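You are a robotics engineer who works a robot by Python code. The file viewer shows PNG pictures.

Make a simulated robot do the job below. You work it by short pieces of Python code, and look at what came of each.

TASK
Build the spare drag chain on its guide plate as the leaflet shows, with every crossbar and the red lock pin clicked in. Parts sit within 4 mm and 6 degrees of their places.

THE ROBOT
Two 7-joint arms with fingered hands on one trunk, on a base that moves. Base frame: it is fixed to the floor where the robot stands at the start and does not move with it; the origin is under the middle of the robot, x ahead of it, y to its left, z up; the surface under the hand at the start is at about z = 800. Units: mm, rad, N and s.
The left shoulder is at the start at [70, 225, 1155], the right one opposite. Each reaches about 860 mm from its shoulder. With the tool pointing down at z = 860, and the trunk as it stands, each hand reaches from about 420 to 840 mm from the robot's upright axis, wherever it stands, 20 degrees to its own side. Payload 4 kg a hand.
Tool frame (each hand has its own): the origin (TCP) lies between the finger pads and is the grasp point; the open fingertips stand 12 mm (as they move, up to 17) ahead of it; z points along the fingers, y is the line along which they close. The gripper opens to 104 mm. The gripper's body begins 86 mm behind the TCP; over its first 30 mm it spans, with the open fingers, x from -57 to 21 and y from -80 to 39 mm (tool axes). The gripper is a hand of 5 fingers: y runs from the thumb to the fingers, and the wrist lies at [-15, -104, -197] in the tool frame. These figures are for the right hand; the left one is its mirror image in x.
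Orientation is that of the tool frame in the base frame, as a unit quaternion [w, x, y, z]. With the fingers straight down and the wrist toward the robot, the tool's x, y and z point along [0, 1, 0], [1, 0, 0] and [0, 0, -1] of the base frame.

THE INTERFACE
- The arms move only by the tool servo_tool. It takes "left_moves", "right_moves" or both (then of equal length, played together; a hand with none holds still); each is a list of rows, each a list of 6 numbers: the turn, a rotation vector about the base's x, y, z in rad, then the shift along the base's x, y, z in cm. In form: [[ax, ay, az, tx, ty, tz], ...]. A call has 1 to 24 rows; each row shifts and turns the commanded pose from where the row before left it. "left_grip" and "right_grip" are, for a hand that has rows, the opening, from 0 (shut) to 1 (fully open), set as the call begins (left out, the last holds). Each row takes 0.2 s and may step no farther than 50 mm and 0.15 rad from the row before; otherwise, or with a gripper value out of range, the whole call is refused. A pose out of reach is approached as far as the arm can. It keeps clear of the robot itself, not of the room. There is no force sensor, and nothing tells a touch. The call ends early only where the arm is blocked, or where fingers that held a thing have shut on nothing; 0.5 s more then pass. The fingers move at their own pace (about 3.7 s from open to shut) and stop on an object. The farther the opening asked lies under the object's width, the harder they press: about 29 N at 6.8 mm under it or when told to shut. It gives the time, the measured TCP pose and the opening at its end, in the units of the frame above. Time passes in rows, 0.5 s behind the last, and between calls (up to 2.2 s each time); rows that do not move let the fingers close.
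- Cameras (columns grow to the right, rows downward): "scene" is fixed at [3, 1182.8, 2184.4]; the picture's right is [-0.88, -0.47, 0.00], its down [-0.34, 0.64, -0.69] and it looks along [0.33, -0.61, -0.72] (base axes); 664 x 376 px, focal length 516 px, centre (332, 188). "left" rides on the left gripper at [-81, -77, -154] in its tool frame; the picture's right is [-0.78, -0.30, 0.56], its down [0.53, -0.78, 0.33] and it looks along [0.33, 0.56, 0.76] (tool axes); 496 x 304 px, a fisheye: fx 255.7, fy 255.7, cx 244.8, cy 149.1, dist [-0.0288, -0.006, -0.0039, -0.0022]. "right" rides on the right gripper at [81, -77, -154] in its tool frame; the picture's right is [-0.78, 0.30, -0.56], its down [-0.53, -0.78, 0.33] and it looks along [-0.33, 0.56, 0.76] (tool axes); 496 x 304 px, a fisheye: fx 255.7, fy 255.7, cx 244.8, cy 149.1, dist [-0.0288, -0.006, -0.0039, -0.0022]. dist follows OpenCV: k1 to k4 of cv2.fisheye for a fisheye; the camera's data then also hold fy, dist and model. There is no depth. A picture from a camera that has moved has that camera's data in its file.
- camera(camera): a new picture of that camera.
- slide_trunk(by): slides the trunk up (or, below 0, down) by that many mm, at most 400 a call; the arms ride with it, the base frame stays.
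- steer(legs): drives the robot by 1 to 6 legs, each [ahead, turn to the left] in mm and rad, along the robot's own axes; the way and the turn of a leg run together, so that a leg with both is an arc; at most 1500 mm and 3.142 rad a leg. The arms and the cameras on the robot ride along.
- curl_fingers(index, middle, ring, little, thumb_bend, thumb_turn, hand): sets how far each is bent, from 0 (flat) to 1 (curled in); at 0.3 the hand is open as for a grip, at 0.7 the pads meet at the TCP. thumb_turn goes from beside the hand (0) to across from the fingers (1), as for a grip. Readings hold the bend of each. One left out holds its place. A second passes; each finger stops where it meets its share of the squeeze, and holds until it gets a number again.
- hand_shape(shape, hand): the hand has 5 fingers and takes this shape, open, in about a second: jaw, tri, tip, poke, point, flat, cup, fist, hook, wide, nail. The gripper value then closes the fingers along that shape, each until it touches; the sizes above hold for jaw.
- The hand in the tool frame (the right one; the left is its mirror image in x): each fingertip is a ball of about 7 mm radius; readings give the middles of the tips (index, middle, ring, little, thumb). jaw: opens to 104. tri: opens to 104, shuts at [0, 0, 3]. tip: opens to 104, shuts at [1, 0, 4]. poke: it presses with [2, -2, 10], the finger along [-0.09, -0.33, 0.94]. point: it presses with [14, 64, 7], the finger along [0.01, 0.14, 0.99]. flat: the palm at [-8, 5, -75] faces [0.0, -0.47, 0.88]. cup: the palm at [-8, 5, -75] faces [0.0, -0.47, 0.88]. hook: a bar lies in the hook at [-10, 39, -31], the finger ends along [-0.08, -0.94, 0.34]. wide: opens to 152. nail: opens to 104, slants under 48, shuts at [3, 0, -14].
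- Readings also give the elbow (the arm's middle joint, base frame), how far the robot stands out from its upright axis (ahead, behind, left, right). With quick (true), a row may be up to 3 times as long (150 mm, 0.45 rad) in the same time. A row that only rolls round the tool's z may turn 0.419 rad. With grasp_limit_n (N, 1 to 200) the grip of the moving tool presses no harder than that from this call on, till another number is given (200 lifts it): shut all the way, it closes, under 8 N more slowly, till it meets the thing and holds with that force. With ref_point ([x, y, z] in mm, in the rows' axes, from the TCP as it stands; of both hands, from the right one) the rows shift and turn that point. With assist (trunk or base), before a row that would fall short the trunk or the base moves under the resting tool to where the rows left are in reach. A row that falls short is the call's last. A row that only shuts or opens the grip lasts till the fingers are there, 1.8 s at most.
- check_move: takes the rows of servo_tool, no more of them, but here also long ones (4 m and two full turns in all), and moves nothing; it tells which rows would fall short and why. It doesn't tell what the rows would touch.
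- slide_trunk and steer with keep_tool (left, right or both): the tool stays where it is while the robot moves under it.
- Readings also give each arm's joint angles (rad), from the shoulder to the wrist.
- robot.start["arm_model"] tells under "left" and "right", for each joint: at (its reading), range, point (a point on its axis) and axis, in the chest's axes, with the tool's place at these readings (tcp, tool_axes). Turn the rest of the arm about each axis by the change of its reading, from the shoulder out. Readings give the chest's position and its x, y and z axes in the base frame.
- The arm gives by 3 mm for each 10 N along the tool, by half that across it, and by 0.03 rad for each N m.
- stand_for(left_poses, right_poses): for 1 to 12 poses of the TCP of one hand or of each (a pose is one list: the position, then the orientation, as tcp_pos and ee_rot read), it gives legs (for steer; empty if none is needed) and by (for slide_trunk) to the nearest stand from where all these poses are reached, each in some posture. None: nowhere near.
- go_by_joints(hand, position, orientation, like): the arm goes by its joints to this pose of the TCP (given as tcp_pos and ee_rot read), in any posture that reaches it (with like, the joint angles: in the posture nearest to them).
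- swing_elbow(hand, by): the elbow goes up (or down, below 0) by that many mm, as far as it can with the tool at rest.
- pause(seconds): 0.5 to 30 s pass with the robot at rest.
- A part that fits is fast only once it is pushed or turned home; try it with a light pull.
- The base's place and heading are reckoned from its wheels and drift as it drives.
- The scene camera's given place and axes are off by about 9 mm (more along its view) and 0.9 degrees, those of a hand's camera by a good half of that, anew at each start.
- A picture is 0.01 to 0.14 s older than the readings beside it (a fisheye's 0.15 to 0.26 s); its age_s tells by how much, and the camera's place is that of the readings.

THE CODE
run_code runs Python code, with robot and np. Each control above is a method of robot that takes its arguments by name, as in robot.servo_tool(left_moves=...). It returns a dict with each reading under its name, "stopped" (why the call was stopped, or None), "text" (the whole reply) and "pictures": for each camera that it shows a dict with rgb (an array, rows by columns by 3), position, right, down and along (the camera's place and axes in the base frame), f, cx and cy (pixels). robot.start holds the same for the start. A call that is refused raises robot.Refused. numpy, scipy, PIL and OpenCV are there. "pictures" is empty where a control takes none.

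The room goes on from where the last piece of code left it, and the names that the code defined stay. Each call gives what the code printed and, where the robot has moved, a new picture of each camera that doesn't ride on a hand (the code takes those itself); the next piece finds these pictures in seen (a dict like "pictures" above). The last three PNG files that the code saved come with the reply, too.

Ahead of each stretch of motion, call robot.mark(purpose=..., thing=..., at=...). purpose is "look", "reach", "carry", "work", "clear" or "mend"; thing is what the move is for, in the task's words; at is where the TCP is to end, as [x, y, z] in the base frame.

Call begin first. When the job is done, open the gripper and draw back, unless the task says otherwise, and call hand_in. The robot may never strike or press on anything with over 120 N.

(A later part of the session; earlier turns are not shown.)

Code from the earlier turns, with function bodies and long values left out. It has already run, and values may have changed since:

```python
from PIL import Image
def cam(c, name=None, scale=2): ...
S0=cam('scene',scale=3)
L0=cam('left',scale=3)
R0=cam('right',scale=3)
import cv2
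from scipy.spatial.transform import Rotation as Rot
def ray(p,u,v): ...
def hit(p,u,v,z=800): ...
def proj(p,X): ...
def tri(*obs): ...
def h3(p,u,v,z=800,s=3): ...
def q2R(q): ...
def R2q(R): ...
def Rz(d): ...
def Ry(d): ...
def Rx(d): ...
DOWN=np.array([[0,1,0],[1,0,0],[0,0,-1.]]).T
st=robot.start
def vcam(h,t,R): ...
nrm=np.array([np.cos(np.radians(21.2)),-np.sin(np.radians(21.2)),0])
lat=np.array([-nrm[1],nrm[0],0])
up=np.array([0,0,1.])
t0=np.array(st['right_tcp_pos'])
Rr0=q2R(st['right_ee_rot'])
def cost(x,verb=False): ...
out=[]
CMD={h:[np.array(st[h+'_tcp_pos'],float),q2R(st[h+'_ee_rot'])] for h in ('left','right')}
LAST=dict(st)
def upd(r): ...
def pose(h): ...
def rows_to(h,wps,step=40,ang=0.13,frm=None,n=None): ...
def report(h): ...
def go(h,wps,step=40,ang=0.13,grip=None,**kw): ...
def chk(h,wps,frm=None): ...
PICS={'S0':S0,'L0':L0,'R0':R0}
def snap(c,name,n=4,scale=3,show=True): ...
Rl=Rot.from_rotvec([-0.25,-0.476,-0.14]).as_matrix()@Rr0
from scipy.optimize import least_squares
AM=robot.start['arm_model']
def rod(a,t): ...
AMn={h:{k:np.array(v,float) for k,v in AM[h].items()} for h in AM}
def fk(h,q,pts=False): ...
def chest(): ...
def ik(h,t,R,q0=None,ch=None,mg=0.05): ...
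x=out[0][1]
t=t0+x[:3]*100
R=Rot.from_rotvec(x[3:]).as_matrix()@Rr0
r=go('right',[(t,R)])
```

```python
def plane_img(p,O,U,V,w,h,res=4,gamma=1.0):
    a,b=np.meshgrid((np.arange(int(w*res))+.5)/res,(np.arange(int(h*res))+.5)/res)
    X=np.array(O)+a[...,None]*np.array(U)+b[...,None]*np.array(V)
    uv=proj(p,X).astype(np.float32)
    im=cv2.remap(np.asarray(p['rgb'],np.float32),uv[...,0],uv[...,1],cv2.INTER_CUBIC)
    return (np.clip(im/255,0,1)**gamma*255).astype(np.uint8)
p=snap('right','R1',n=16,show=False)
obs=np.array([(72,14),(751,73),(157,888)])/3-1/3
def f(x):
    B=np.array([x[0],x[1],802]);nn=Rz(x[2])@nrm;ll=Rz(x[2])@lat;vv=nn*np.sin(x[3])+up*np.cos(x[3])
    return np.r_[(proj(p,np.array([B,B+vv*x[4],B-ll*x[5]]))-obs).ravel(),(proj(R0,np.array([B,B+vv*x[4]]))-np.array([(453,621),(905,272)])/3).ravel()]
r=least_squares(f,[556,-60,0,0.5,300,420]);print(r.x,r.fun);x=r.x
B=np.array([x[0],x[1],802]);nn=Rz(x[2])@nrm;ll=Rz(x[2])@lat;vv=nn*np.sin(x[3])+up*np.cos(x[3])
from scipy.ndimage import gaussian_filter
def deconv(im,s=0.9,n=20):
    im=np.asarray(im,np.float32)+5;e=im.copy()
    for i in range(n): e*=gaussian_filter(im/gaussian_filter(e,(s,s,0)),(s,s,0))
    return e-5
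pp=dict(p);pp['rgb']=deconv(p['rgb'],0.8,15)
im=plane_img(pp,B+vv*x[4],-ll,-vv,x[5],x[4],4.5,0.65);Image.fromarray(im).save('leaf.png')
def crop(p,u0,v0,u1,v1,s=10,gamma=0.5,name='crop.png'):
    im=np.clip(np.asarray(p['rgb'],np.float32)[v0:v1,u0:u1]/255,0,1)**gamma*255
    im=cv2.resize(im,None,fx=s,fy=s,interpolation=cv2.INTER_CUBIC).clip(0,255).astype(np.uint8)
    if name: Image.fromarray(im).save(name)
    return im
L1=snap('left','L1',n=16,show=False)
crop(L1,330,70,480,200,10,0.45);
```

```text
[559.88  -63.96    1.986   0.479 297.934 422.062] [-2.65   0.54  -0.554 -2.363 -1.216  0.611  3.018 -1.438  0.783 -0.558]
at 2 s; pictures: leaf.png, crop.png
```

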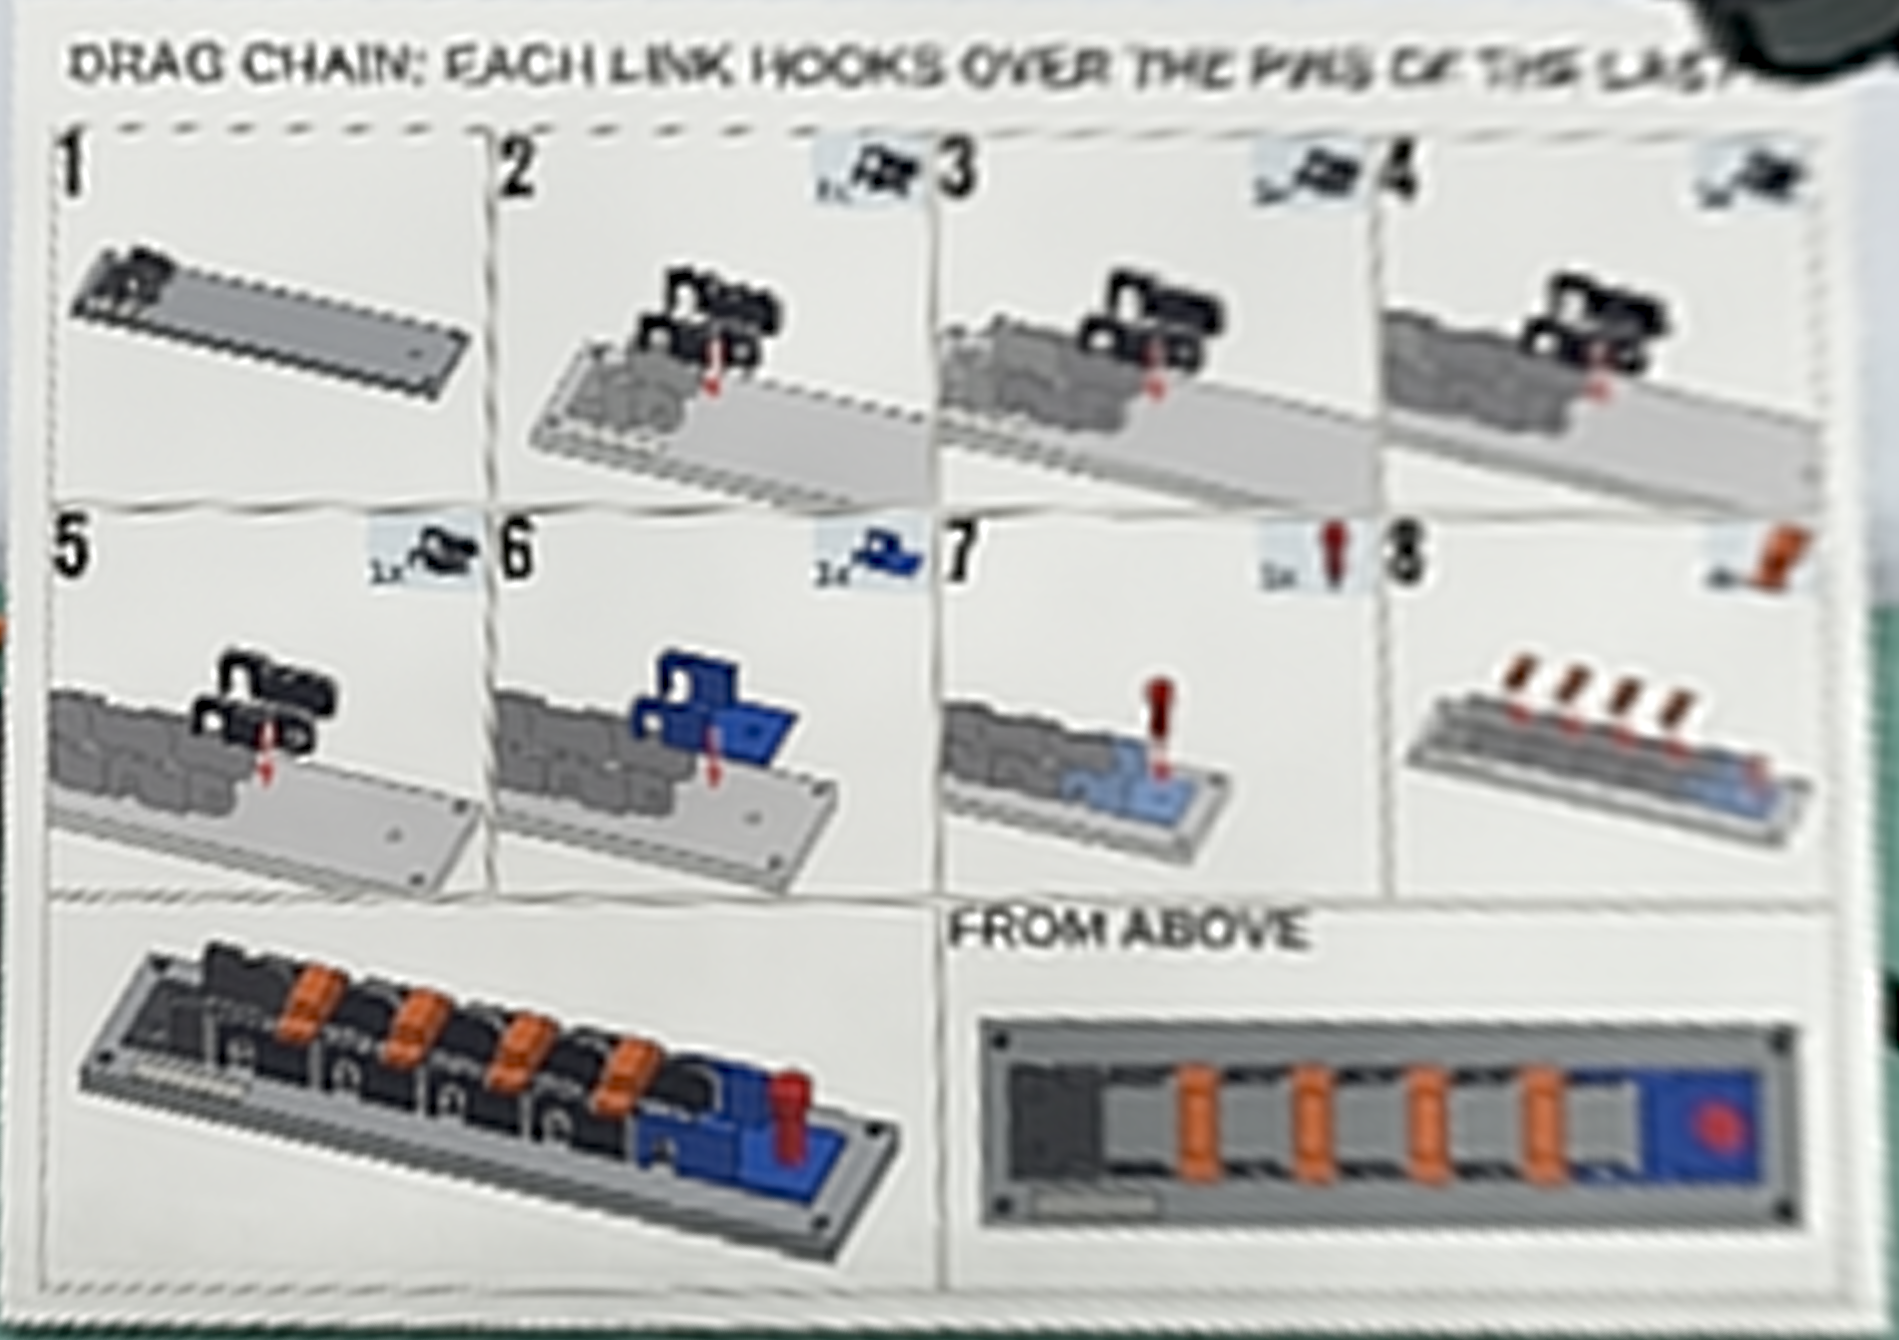

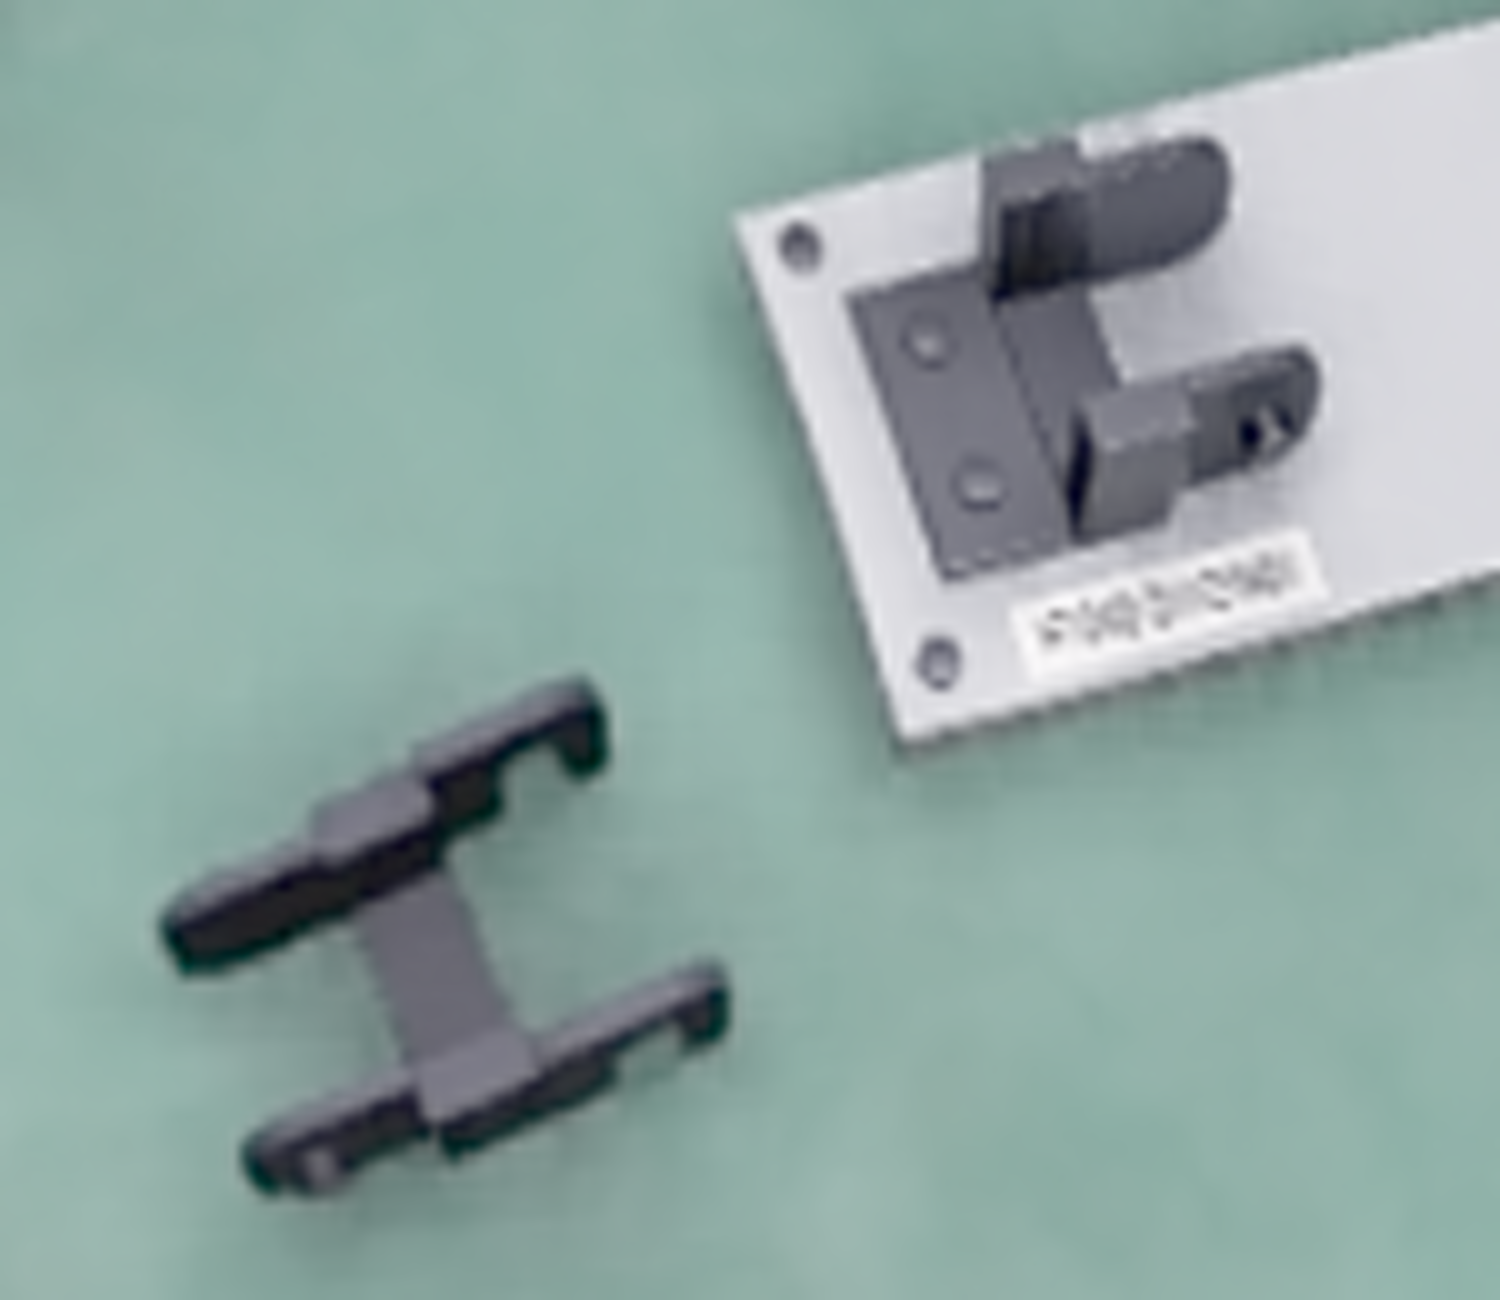

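```python
def top(p,x0,x1,y0,y1,z=800,res=3,gamma=0.6,grid=50,name=None):
    im=plane_img(p,[x1,y1,z],[0,-1,0],[-1,0,0],y1-y0,x1-x0,res,gamma).copy()
    if grid:
        ov=im.copy()
        for x in range(int(np.ceil(x0/grid))*grid,int(x1),grid):
            v=int((x1-x)*res);cv2.line(ov,(0,v),(im.shape[1],v),(255,255,0),1);cv2.putText(im,str(x),(2,v-2),0,0.5,(255,255,0),1);cv2.putText(ov,str(x),(2,v-2),0,0.5,(255,255,0),1)
        for y in range(int(np.ceil(y0/grid))*grid,int(y1),grid):
            u=int((y1-y)*res);cv2.line(ov,(u,0),(u,im.shape[0]),(255,255,0),1);cv2.putText(im,str(y),(u+2,14),0,0.5,(255,255,0),1);cv2.putText(ov,str(y),(u+2,14),0,0.5,(255,255,0),1)
        im=(im*0.65+ov*0.35).astype(np.uint8)
    if name: Image.fromarray(im).save(name)
    return im
top(L1,400,1080,-150,520,815,2,name='a.png');top(R0,400,1080,-150,520,815,2,name='b.png');top(PICS['S1'],200,1120,-520,520,815,1.5,name='c.png');
```

```text
at 2 s; pictures: a.png, b.png, c.png
```

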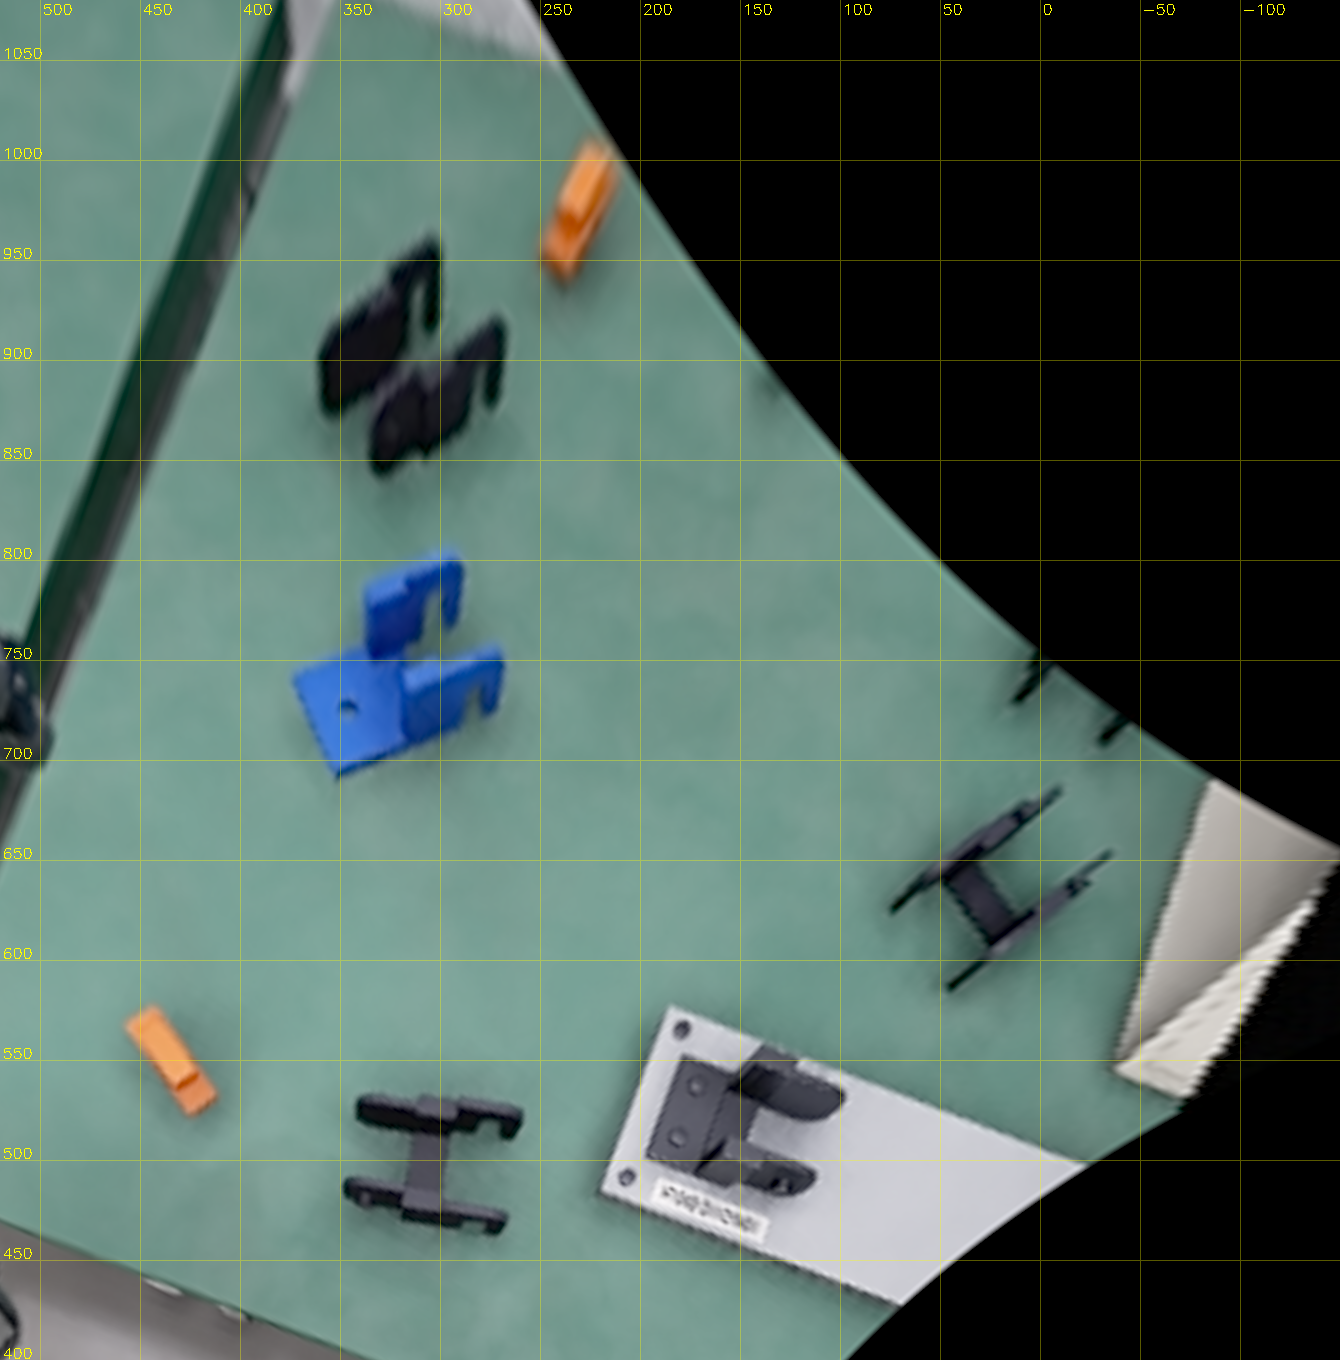

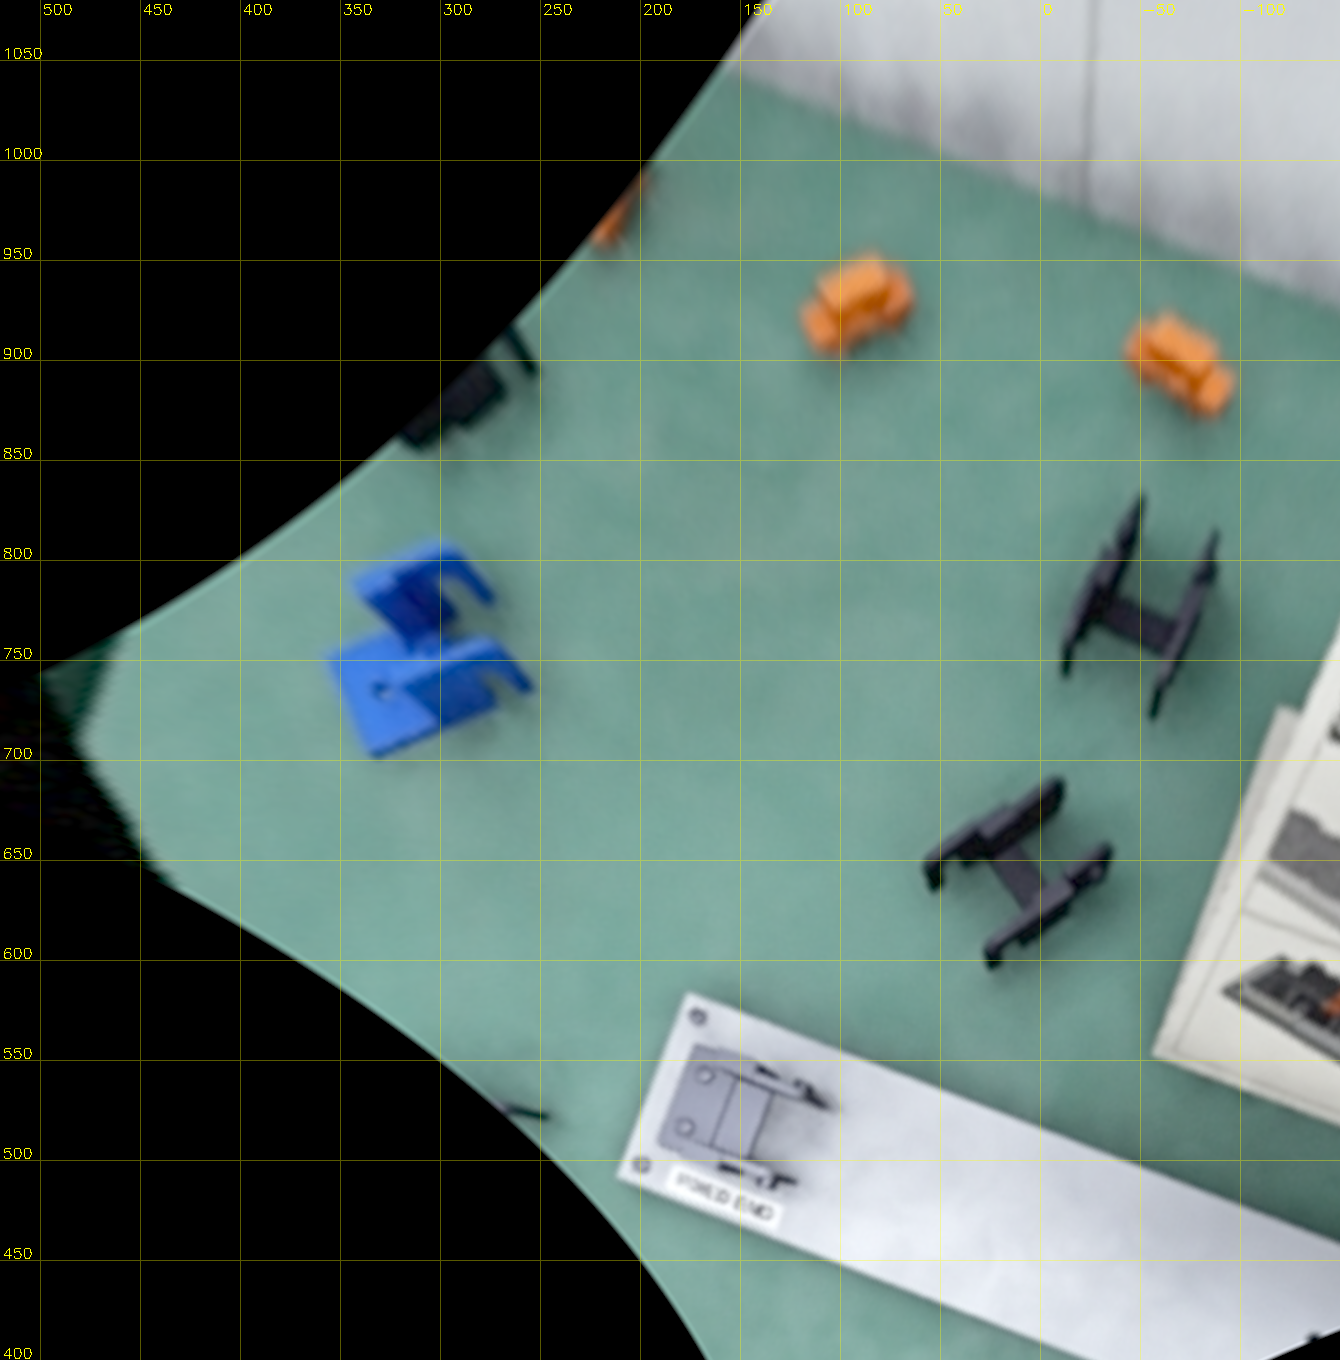

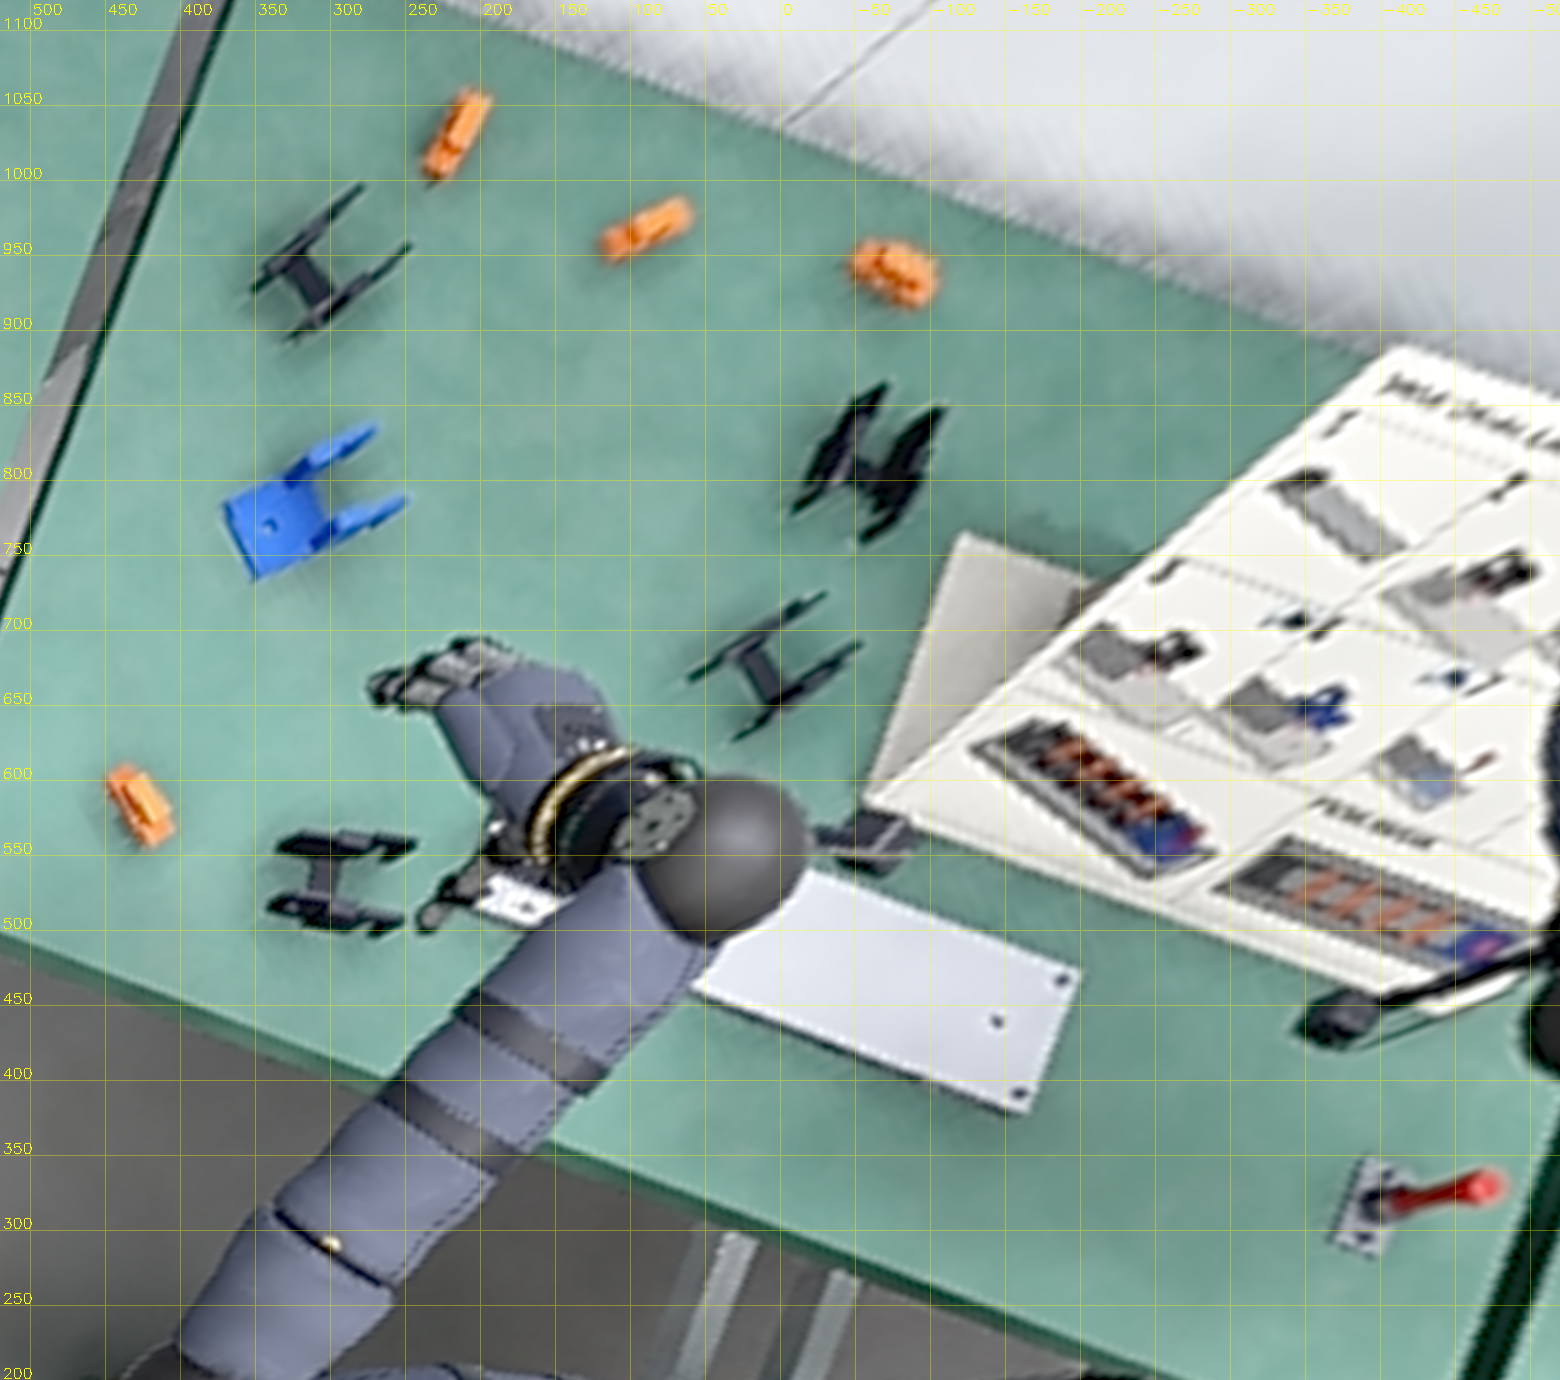

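```python
def axes0(h,q):
    m=AMn[h];R=np.eye(3);A=[]
    for i in range(7):
        a=m['axis'][i]/np.linalg.norm(m['axis'][i]);A.append(R@a);R=R@rod(a,q[i]-m['at'][i])
    return np.array(A)
for h in ('left','right'):
    t,R,P=fk(h,np.zeros(7),True);print(h);print(axes0(h,np.zeros(7)));print(P);print(t);print(R)
crop(PICS['S1'],330,130,620,376,6,0.6);
```

```text
left
[[ 0. -1. -0.]
 [ 1.  0.  0.]
 [-0. -0.  1.]
 [ 0. -1. -0.]
 [-0. -0.  1.]
 [-0. -1. -0.]
 [-0. -0.  1.]]
[[  69.8    154.8      0.1  ]
 [  69.797  224.8      0.1  ]
 [  69.874  224.844  -98.961]
 [  89.861  224.863 -329.986]
 [  69.9    224.89  -429.239]
 [  69.921  224.909 -639.985]
 [  69.952  224.908 -694.966]]
[  34.754  209.882 -860.372]
[[ 0.     0.799 -0.602]
 [ 1.    -0.     0.   ]
 [ 0.    -0.602 -0.799]]
right
[[ 0. -1. -0.]
 [-1.  0. -0.]
 [ 0.  0. -1.]
 [ 0. -1. -0.]
 [ 0.  0. -1.]
 [ 0. -1. -0.]
 [ 0. -0. -1.]]
[[  69.8   -155.2      0.1  ]
 [  69.707 -225.2      0.093]
 [  69.778 -225.181  -98.879]
 [  89.907 -225.172 -329.903]
 [  70.003 -225.137 -429.061]
 [  70.064 -225.057 -639.845]
 [  70.083 -225.049 -694.825]]
[  34.806 -210.001 -860.315]
[[-0.     0.799 -0.602]
 [ 1.     0.    -0.   ]
 [-0.    -0.602 -0.799]]
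at 2 s; pictures: crop.png
```

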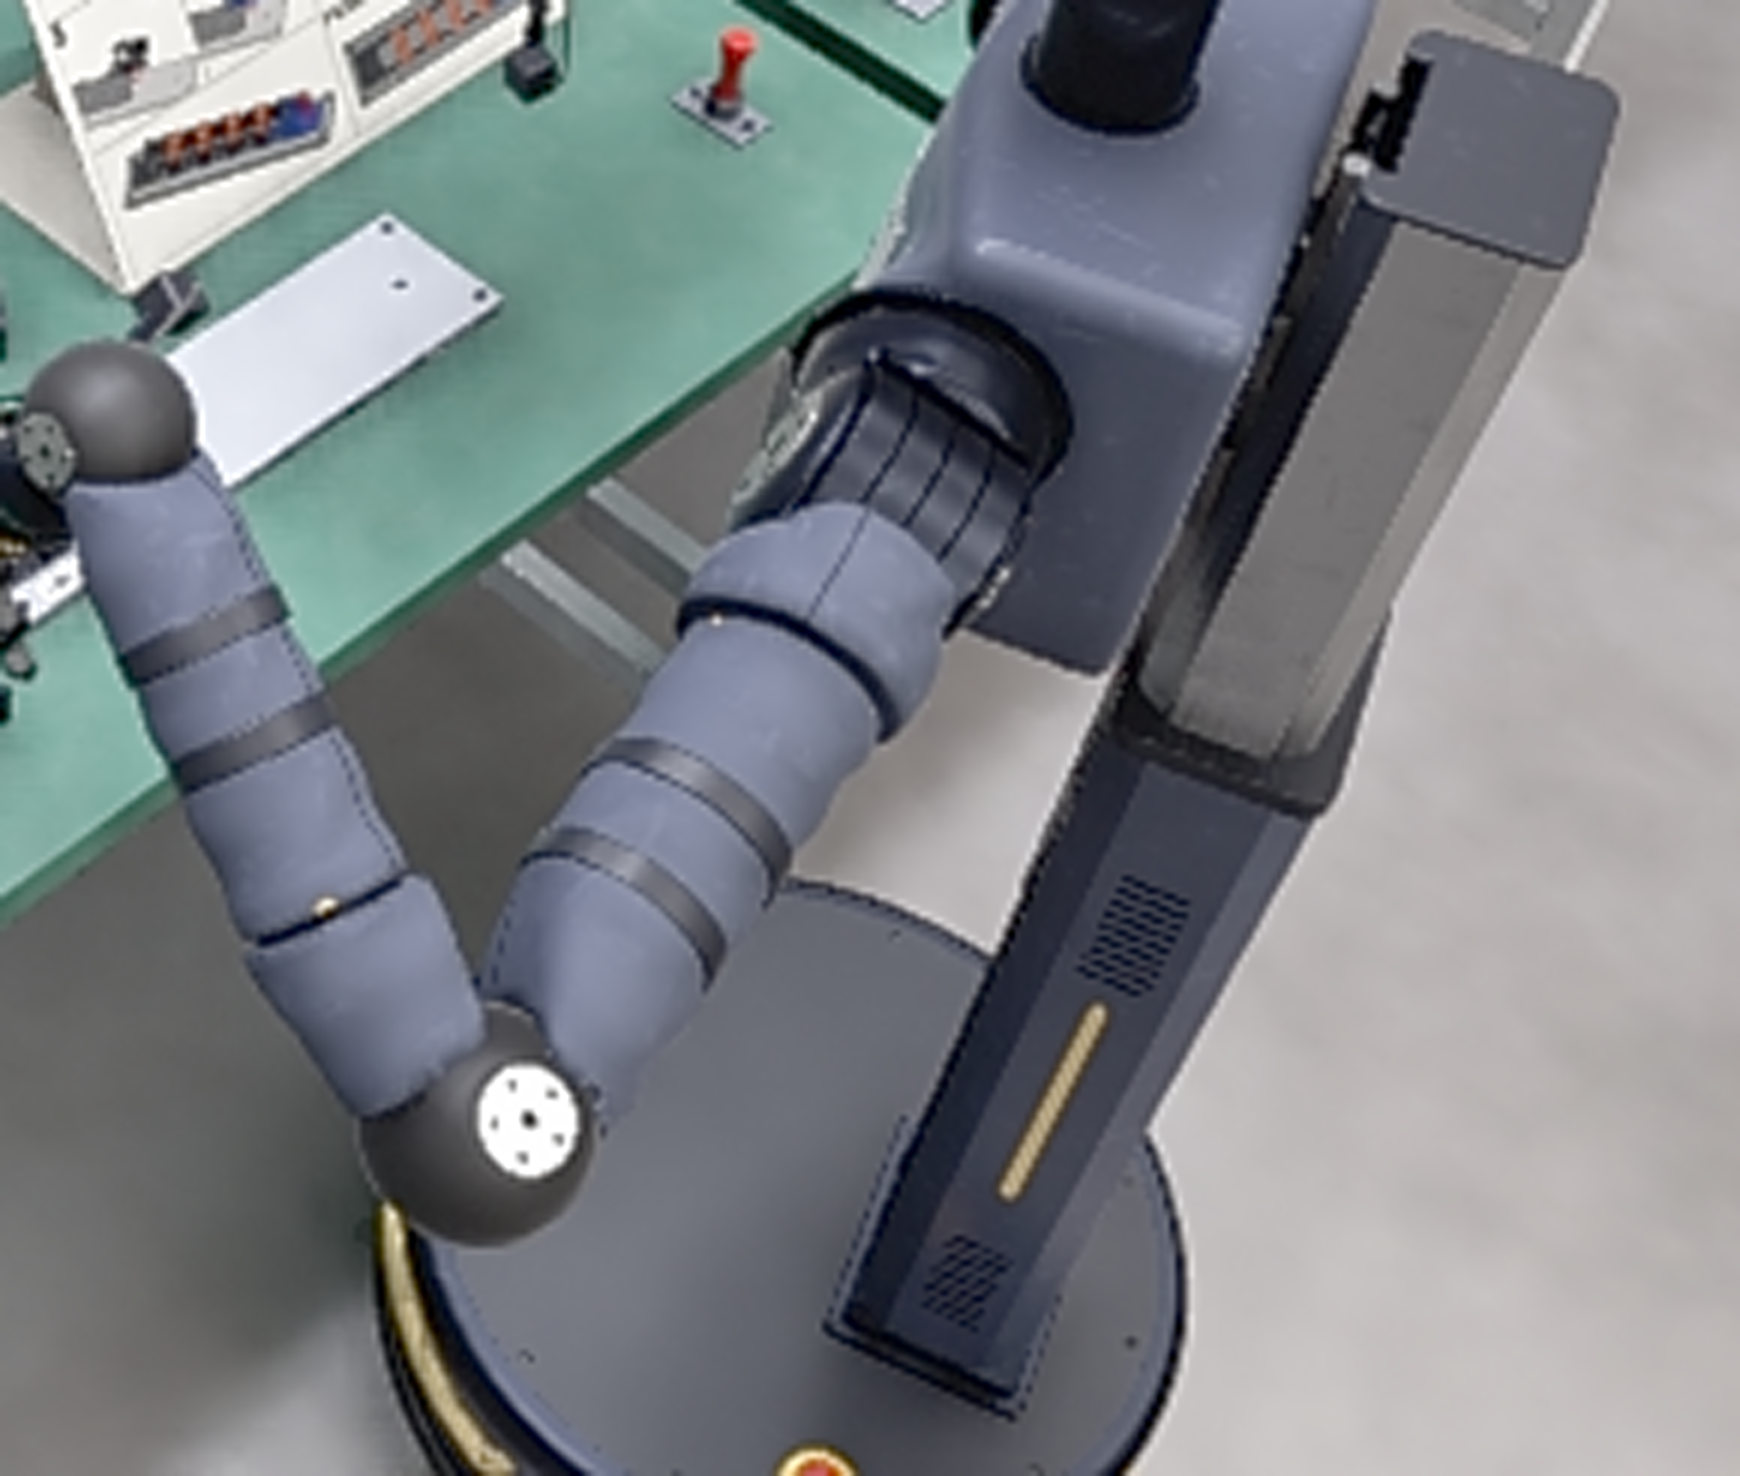

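```python
R0T=np.array([[0,0.7986,-0.6018],[1,0,0],[0,-0.6018,-0.7986]])
WT=R0T.T@(np.array([69.92,224.9,-640])-np.array([34.754,209.882,-860.372]));print(WT)
MY=np.diag([1,-1,1.]);MX=np.diag([-1,1,1.])
RG=AMn['left']['range']
def ry(a): return np.array([[np.cos(a),0,np.sin(a)],[0,1,0],[-np.sin(a),0,np.cos(a)]])
q4s=np.linspace(0.125,2.6,400);ds=np.array([np.linalg.norm(np.array([20,0,-330])+ry(-a)@np.array([-20,0,-310])) for a in q4s])
SW=np.radians(np.arange(0,360,4))
def aik(h,t,R,base=(0,0,0,1155)):
    C=Rz(base[2]);tl=C.T@(np.array(t,float)-[base[0],base[1],base[3]]);Rl=C.T@R
    if h=='right': tl=MY@tl;Rl=MY@Rl@MX
    w=tl+Rl@WT-[69.8,224.8,0];d=np.linalg.norm(w)
    if d>ds.max() or d<ds.min(): return None
    q4=np.interp(-d,-ds,q4s);w0=np.array([20,0,-330])+ry(-q4)@np.array([-20,0,-310])
    A=Rot.align_vectors([w],[w0])[0].as_matrix()
    Rs=Rot.from_rotvec(SW[:,None]*w/d).as_matrix()@A
    e=Rot.from_matrix(Rs).as_euler('YXZ');q123=np.c_[-e[:,0],e[:,1],e[:,2]]
    wr=lambda a:(a+np.pi)%(2*np.pi)-np.pi
    alt=wr(np.c_[q123[:,0]+np.pi,np.pi-q123[:,1],q123[:,2]+np.pi])
    Rw=np.swapaxes(Rs@ry(-q4),1,2)@Rl@R0T.T
    e=Rot.from_matrix(Rw).as_euler('ZYZ');q567=np.c_[e[:,0],-e[:,1],e[:,2]]
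    if h=='right': q567=wr(np.c_[q567[:,0]+np.pi,-q567[:,1],q567[:,2]+np.pi])
    el=Rs@np.array([20,0,-330])+[69.8,224.8,0]
    Q=np.r_[np.c_[q123,np.full(len(SW),q4),q567],np.c_[alt,np.full(len(SW),q4),q567]];el=np.r_[el,el]
    m=np.minimum(Q-RG[:,0],RG[:,1]-Q).min(1)
    m=np.minimum(m,(el[:,2]+base[3]-900)/300)
    return Q,m,el
import warnings;warnings.filterwarnings('ignore')
def marg(h,t,R,base):
    o=aik(h,t,R,base);return -1 if o is None else o[1].max()
def Rd(psi): return Rz(psi)@DOWN
o=aik('left',*pose('left'));i=np.argmin(np.abs(o[0]-LAST['left_joint angles']).sum(1));print(o[0][i],LAST['left_joint angles'])
o=aik('right',*pose('right'));i=np.argmin(np.abs(o[0]-LAST['right_joint angles']).sum(1));print(o[0][i],LAST['right_joint angles'])
def NL(n,l,z=825): return nrm*n+lat*l+up*z
PT=dict(l1=(499,305),l2=(638,17),l3=(772,-45),l4=(895,315),bl=(750,310),o1=(550,435),o2=(985,225),o3=(928,92),o4=(897,-68),pin=(283,-397))
for i in range(5): PT['p%d'%(i+1)]=tuple(NL(425,270-56*i)[:2])
def show(h,base):
    print(h,base,'   psi from -270 to 180 by 15')
    for k,v in PT.items():
        s=''
        for psi in range(-270,181,15):
            m=marg(h,[v[0],v[1],830],Rd(psi),base);s+=('|' if psi%90==0 else '')+('#' if m>0.15 else '+' if m>0.03 else '.')
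        print('%4s'%k,s)
for b in [(0,0,0,1155),(150,0,0,1155),(250,0,0,1155),(250,0,0,1280)]: show('left',b)
for b in [(0,0,0,1155),(250,0,0,1155)]: show('right',b)
```

```text
[  15.018 -104.536 -197.152]
[ 0.378  1.322  0.124  2.083  1.29  -1.559  0.465] [0.375, 1.318, 0.131, 2.087, 1.286, -1.566, 0.466]
[ 2.203  0.528 -2.136  2.405 -2.406  1.85  -1.998] [2.234, 0.513, -2.162, 2.407, -2.388, 1.831, -1.974]
left (0, 0, 0, 1155)    psi from -270 to 180 by 15
  l1 |##+..#|######|######|######|##+..#|#
  l2 |......|.....#|######|######|......|.
  l3 |......|......|......|......|......|.
  l4 |......|......|......|......|......|.
  bl |......|......|....##|#####.|......|.
  o1 |######|#+.+##|######|######|######|#
  o2 |......|......|......|......|......|.
  o3 |......|......|......|......|......|.
  o4 |......|......|......|......|......|.
 pin |......|......|......|......|......|.
  p1 |++.+##|######|######|######|++.+##|#
  p2 |+.+###|######|######|######|+.+###|#
  p3 |+.+###|######|######|#####+|+.+###|#
  p4 |..+###|######|######|#####+|..+###|#
  p5 |...+++|######|######|###+++|...+++|#
left (150, 0, 0, 1155)    psi from -270 to 180 by 15
  l1 |+.+###|######|####++|....++|+.+###|#
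  l2 |++.###|######|######|######|++.###|#
  l3 |......|.....#|######|####+.|......|.
  l4 |......|......|....##|#####.|......|.
  bl |#####.|....##|######|######|#####.|.
  o1 |##+++#|######|######|######|##+++#|#
  o2 |......|......|......|......|......|.
  o3 |......|......|.....#|##....|......|.
  o4 |......|......|......|......|......|.
 pin |......|......|......|......|......|.
  p1 |######|######|##++..|.+++..|######|#
  p2 |######|######|##++..|++#..+|######|#
  p3 |######|######|##++++|##+..+|######|#
  p4 |++####|######|###+##|##+..+|++####|#
  p5 |..++##|######|######|++....|..++##|#
left (250, 0, 0, 1155)    psi from -270 to 180 by 15
  l1 |..++##|######|#++...|......|..++##|#
  l2 |.#####|######|######|####+.|.#####|#
  l3 |++....|+#####|######|######|++....|+
  l4 |###...|......|######|######|###...|.
  bl |##+.+#|######|######|######|##+.+#|#
  o1 |+#+++#|######|######|#++..+|+#+++#|#
  o2 |......|......|...###|#####.|......|.
  o3 |......|......|######|######|......|.
  o4 |......|......|######|###+..|......|.
 pin |......|......|......|......|......|.
  p1 |######|####++|......|...++#|######|#
  p2 |######|####++|......|..+###|######|#
  p3 |+#####|####++|......|++++++|+#####|#
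  p4 |.++###|#####+|+...++|#++...|.++###|#
  p5 |...++#|######|#++#++|++....|...++#|#
left (250, 0, 0, 1280)    psi from -270 to 180 by 15
  l1 |######|######|######|+++++#|######|#
  l2 |.+####|######|######|#####+|.+####|#
  l3 |......|...###|######|#####+|......|.
  l4 |##....|......|..####|######|##....|.
  bl |##++++|######|######|######|##++++|#
  o1 |###+##|######|######|######|###+##|#
  o2 |......|......|....##|####..|......|.
  o3 |......|......|..####|#####.|......|.
  o4 |......|......|..####|##+...|......|.
 pin |......|......|......|......|......|.
  p1 |######|######|###+++|######|######|#
  p2 |######|######|######|######|######|#
  p3 |######|######|######|#####+|######|#
  p4 |++####|######|######|####++|++####|#
  p5 |..++##|######|######|###+..|..++##|#
right (0, 0, 0, 1155)    psi from -270 to 180 by 15
  l1 |......|......|......|......|......|.
  l2 |##....|......|..####|######|##....|.
  l3 |......|......|.....#|#+....|......|.
  l4 |......|......|......|......|......|.
  bl |......|......|......|......|......|.
  o1 |......|......|......|......|......|.
  o2 |......|......|......|......|......|.
  o3 |......|......|......|......|......|.
  o4 |......|......|......|......|......|.
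 pin |######|#####+|......|++####|######|#
  p1 |######|......|.++###|#####+|######|.
  p2 |######|###+++|######|#####+|######|#
  p3 |######|######|######|#####+|######|#
  p4 |######|######|######|######|######|#
  p5 |######|######|######|######|######|#
right (250, 0, 0, 1155)    psi from -270 to 180 by 15
  l1 |+++...|......|......|.....+|+++...|.
  l2 |######|######|######|######|######|#
  l3 |######|######|######|######|######|#
  l4 |......|......|......|......|......|.
  bl |......|......|......|......|......|.
  o1 |......|......|......|......|......|.
  o2 |......|......|......|......|......|.
  o3 |......|......|.....#|#####.|......|.
  o4 |##....|......|######|###+##|##....|.
 pin |###++.|......|.....+|+#####|###++.|.
  p1 |######|###+++|......|+#####|######|#
  p2 |+#####|#####+|++...+|+++..+|+#####|#
  p3 |.++###|######|#+++++|......|.++###|#
  p4 |...++#|######|##++..|......|...++#|#
  p5 |.....+|++###+|++....|......|.....+|+
at 2 s; pictures: none, as the robot has not moved
```

```python
need=[('l2',-144,825),('l3',-112,825),('l4',40,825),('bl',25,825)]+[('p%d'%i,-201,z) for i in (2,3,4,5) for z in (830,885)]
need2=[('o1',-52,812),('o2',62,812),('o3',25,812),('o4',-25,812)]+[('p%d'%i,-111,z) for i in (1,2,3,4) for z in (855,880)]
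def score(b,need): return min(marg('left',[*PT[k],z],Rd(psi),b) for k,psi,z in need)
res=[]
for hd in (10,0,-10,-21,-35):
  for x in (150,200,240,280,320):
    for y in (-150,-100,-50,0,50,100):
        zs=(1155,1210,1260,1310)
        s1=[score((x,y,hd,z),need) for z in zs]
        if max(s1)<0.05: continue
        s2=[score((x,y,hd,z),need2) for z in zs]
        res.append((min(max(s1),max(s2)),x,y,hd,np.array(s1),np.array(s2)))
res.sort(key=lambda a:-a[0])
for r in res[:25]: print(r)
```

```text
(np.float64(0.2105979875709152), 240, 100, -21, array([0.2  , 0.264, 0.261, 0.243]), array([-1.   , -0.028,  0.081,  0.211]))
(np.float64(0.1816299722453194), 280, 50, -10, array([0.14 , 0.164, 0.187, 0.202]), array([-1.   , -0.064,  0.049,  0.182]))
(np.float64(0.17351702624774523), 200, 100, -35, array([0.206, 0.308, 0.42 , 0.525]), array([-1.   , -0.075,  0.04 ,  0.174]))
(np.float64(0.16872136776038005), 240, 50, -21, array([0.212, 0.313, 0.397, 0.397]), array([-1.   , -0.081,  0.035,  0.169]))
(np.float64(0.15594819382304737), 320, 0, 0, array([0.069, 0.124, 0.169, 0.199]), array([-1.   , -1.   ,  0.02 ,  0.156]))
(np.float64(0.146913774052277), 280, 0, -10, array([0.178, 0.243, 0.327, 0.346]), array([-1.   , -1.   ,  0.01 ,  0.147]))
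(np.float64(0.14273843855002122), 280, 100, -21, array([0.079, 0.19 , 0.219, 0.212]), array([-1.   , -1.   ,  0.005,  0.143]))
(np.float64(0.14121010572104886), 240, 50, -10, array([0.194, 0.209, 0.221, 0.217]), array([-0.045,  0.038,  0.141, -1.   ]))
(np.float64(0.1377405025596441), 200, 50, -35, array([0.143, 0.21 , 0.298, 0.409]), array([-1.   , -1.   , -0.001,  0.138]))
(np.float64(0.1324512018741153), 240, 0, -21, array([0.121, 0.189, 0.278, 0.39 ]), array([-1.   , -1.   , -0.007,  0.132]))
(np.float64(0.12708009906838758), 200, 50, -21, array([0.341, 0.401, 0.444, 0.425]), array([-0.062,  0.023,  0.127, -1.   ]))
(np.float64(0.1200674133824653), 320, -50, 0, array([0.088, 0.158, 0.249, 0.326]), array([-1.   , -1.   , -0.021,  0.12 ]))
(np.float64(0.11651269185411595), 280, -50, -10, array([0.057, 0.129, 0.222, 0.337]), array([-1.   , -1.   , -0.025,  0.117]))
(np.float64(0.11324708066592848), 320, 50, -10, array([0.075, 0.114, 0.148, 0.173]), array([-1.   , -1.   , -0.029,  0.113]))
(np.float64(0.10997116475630175), 150, 50, -35, array([0.265, 0.327, 0.41 , 0.515]), array([-0.082,  0.004,  0.11 , -1.   ]))
(np.float64(0.10624316015551649), 200, 0, -35, array([0.029, 0.102, 0.197, 0.314]), array([-1.   , -1.   , -0.037,  0.106]))
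(np.float64(0.10611293813220835), 280, 0, 0, array([0.123, 0.16 , 0.192, 0.215]), array([-1.   , -0.   ,  0.106, -1.   ]))
(np.float64(0.10382299803659611), 240, 100, -35, array([0.086, 0.196, 0.318, 0.459]), array([-1.   , -1.   , -0.039,  0.104]))
(np.float64(0.10044504468595061), 240, -50, -21, array([0.011, 0.086, 0.182, 0.3  ]), array([-1.   , -1.   , -0.043,  0.1  ]))
(np.float64(0.0986985924208324), 320, 0, 10, array([-0.049,  0.015,  0.065,  0.099]), array([-0.074,  0.011,  0.116, -1.   ]))
(np.float64(0.09854409810777565), 280, 50, -21, array([0.092, 0.201, 0.323, 0.362]), array([-1.   , -1.   , -0.045,  0.099]))
(np.float64(0.09487077595917937), 240, 0, -10, array([0.271, 0.333, 0.365, 0.372]), array([-1.   , -0.013,  0.095, -1.   ]))
(np.float64(0.09199038926489145), 320, 100, -21, array([-0.034,  0.088,  0.165,  0.174]), array([-1.   , -1.   , -0.053,  0.092]))
(np.float64(0.08850347552226223), 320, -100, 0, array([-0.019,  0.058,  0.156,  0.276]), array([-1.   , -1.   , -0.057,  0.089]))
(np.float64(0.08523722893320418), 280, -100, -10, array([-0.042,  0.037,  0.137,  0.258]), array([-1.   , -1.   , -0.061,  0.085]))
at 2 s; pictures: none, as the robot has not moved
```

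```python
def emu(h,wps,b):
    c,C=chest();B=Rz(b[2]);o=[]
    for w in wps:
        o.append((c+C@B.T@(np.array(w[0],float)-[b[0],b[1],b[3]]),C@B.T@w[1]))
    rows,end=rows_to(h,o,300,0.9)
    try: r=robot.check_move(**{h+'_moves':rows});print(len(rows),r['text'].split('\n')[0])
    except robot.Refused as e: print('refused',e)
def P(k,z,psi): return ([*PT[k],z],Rd(psi))
def mid(a,b,z,psi): return ([*((np.array(PT[a])+PT[b])/2),z],Rd(psi))
def pp_(k,psi,p,pl=-201,z=825): return [P(k,880,psi),P(k,z,psi),P(k,890,psi),mid(k,p,900,(psi+pl)/2),P(p,885,pl),P(p,830 if pl==-201 else 855,pl)]
emu('left',pp_('l1',-7,'p1'),(0,0,0,1155))
for b in [(240,50,-21,1290),(270,0,-12,1290)]:
    print(b)
    emu('left',pp_('l4',40,'p1')+pp_('l2',-144,'p2'),b)
    emu('left',pp_('l1',-7,'p1')+pp_('l3',-112,'p3'),b)
    emu('left',pp_('l1',-7,'p4')+[mid('p4','bl',900,-88)]+pp_('bl',25,'p5'),b)
    emu('left',pp_('o1',-52,'p1',-111,812)+pp_('o2',62,'p2',-111,812),b)
    emu('left',pp_('o3',25,'p3',-111,812)+pp_('o4',-25,'p4',-111,812),b)
```

```text
8 every row is in reach
(240, 50, -21, 1290)
18 every row is in reach
16 left hand would fall short: row 1, 2, 3, 4, 5, 6 (row 1: joint 4 at its end (1 is at the shoulder); short by 65.0 mm and 0.035 rad; another posture of the arm reaches the last pose; with assist the robot looks for a place from which the rows are in reach)
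24 left hand would fall short: row 1, 2, 3, 4, 5, 6, 7 (row 1: joint 4 at its end (1 is at the shoulder); short by 65.0 mm and 0.035 rad; another posture of the arm reaches the last pose; with assist the robot looks for a place from which the rows are in reach)
18 every row is in reach
16 every row is in reach
(270, 0, -12, 1290)
18 every row is in reach
16 left hand would fall short: row 1, 2, 3, 4, 5, 6 (row 1: joint 4 at its end (1 is at the shoulder); short by 42.0 mm and 0.017 rad; another posture of the arm reaches the last pose; with assist the robot looks for a place from which the rows are in reach)
24 left hand would fall short: row 1, 2, 3, 4, 5, 6, 7 (row 1: joint 4 at its end (1 is at the shoulder); short by 42.0 mm and 0.017 rad; another posture of the arm reaches the last pose; with assist the robot looks for a place from which the rows are in reach)
18 every row is in reach
16 every row is in reach
at 2 s; pictures: scene
```

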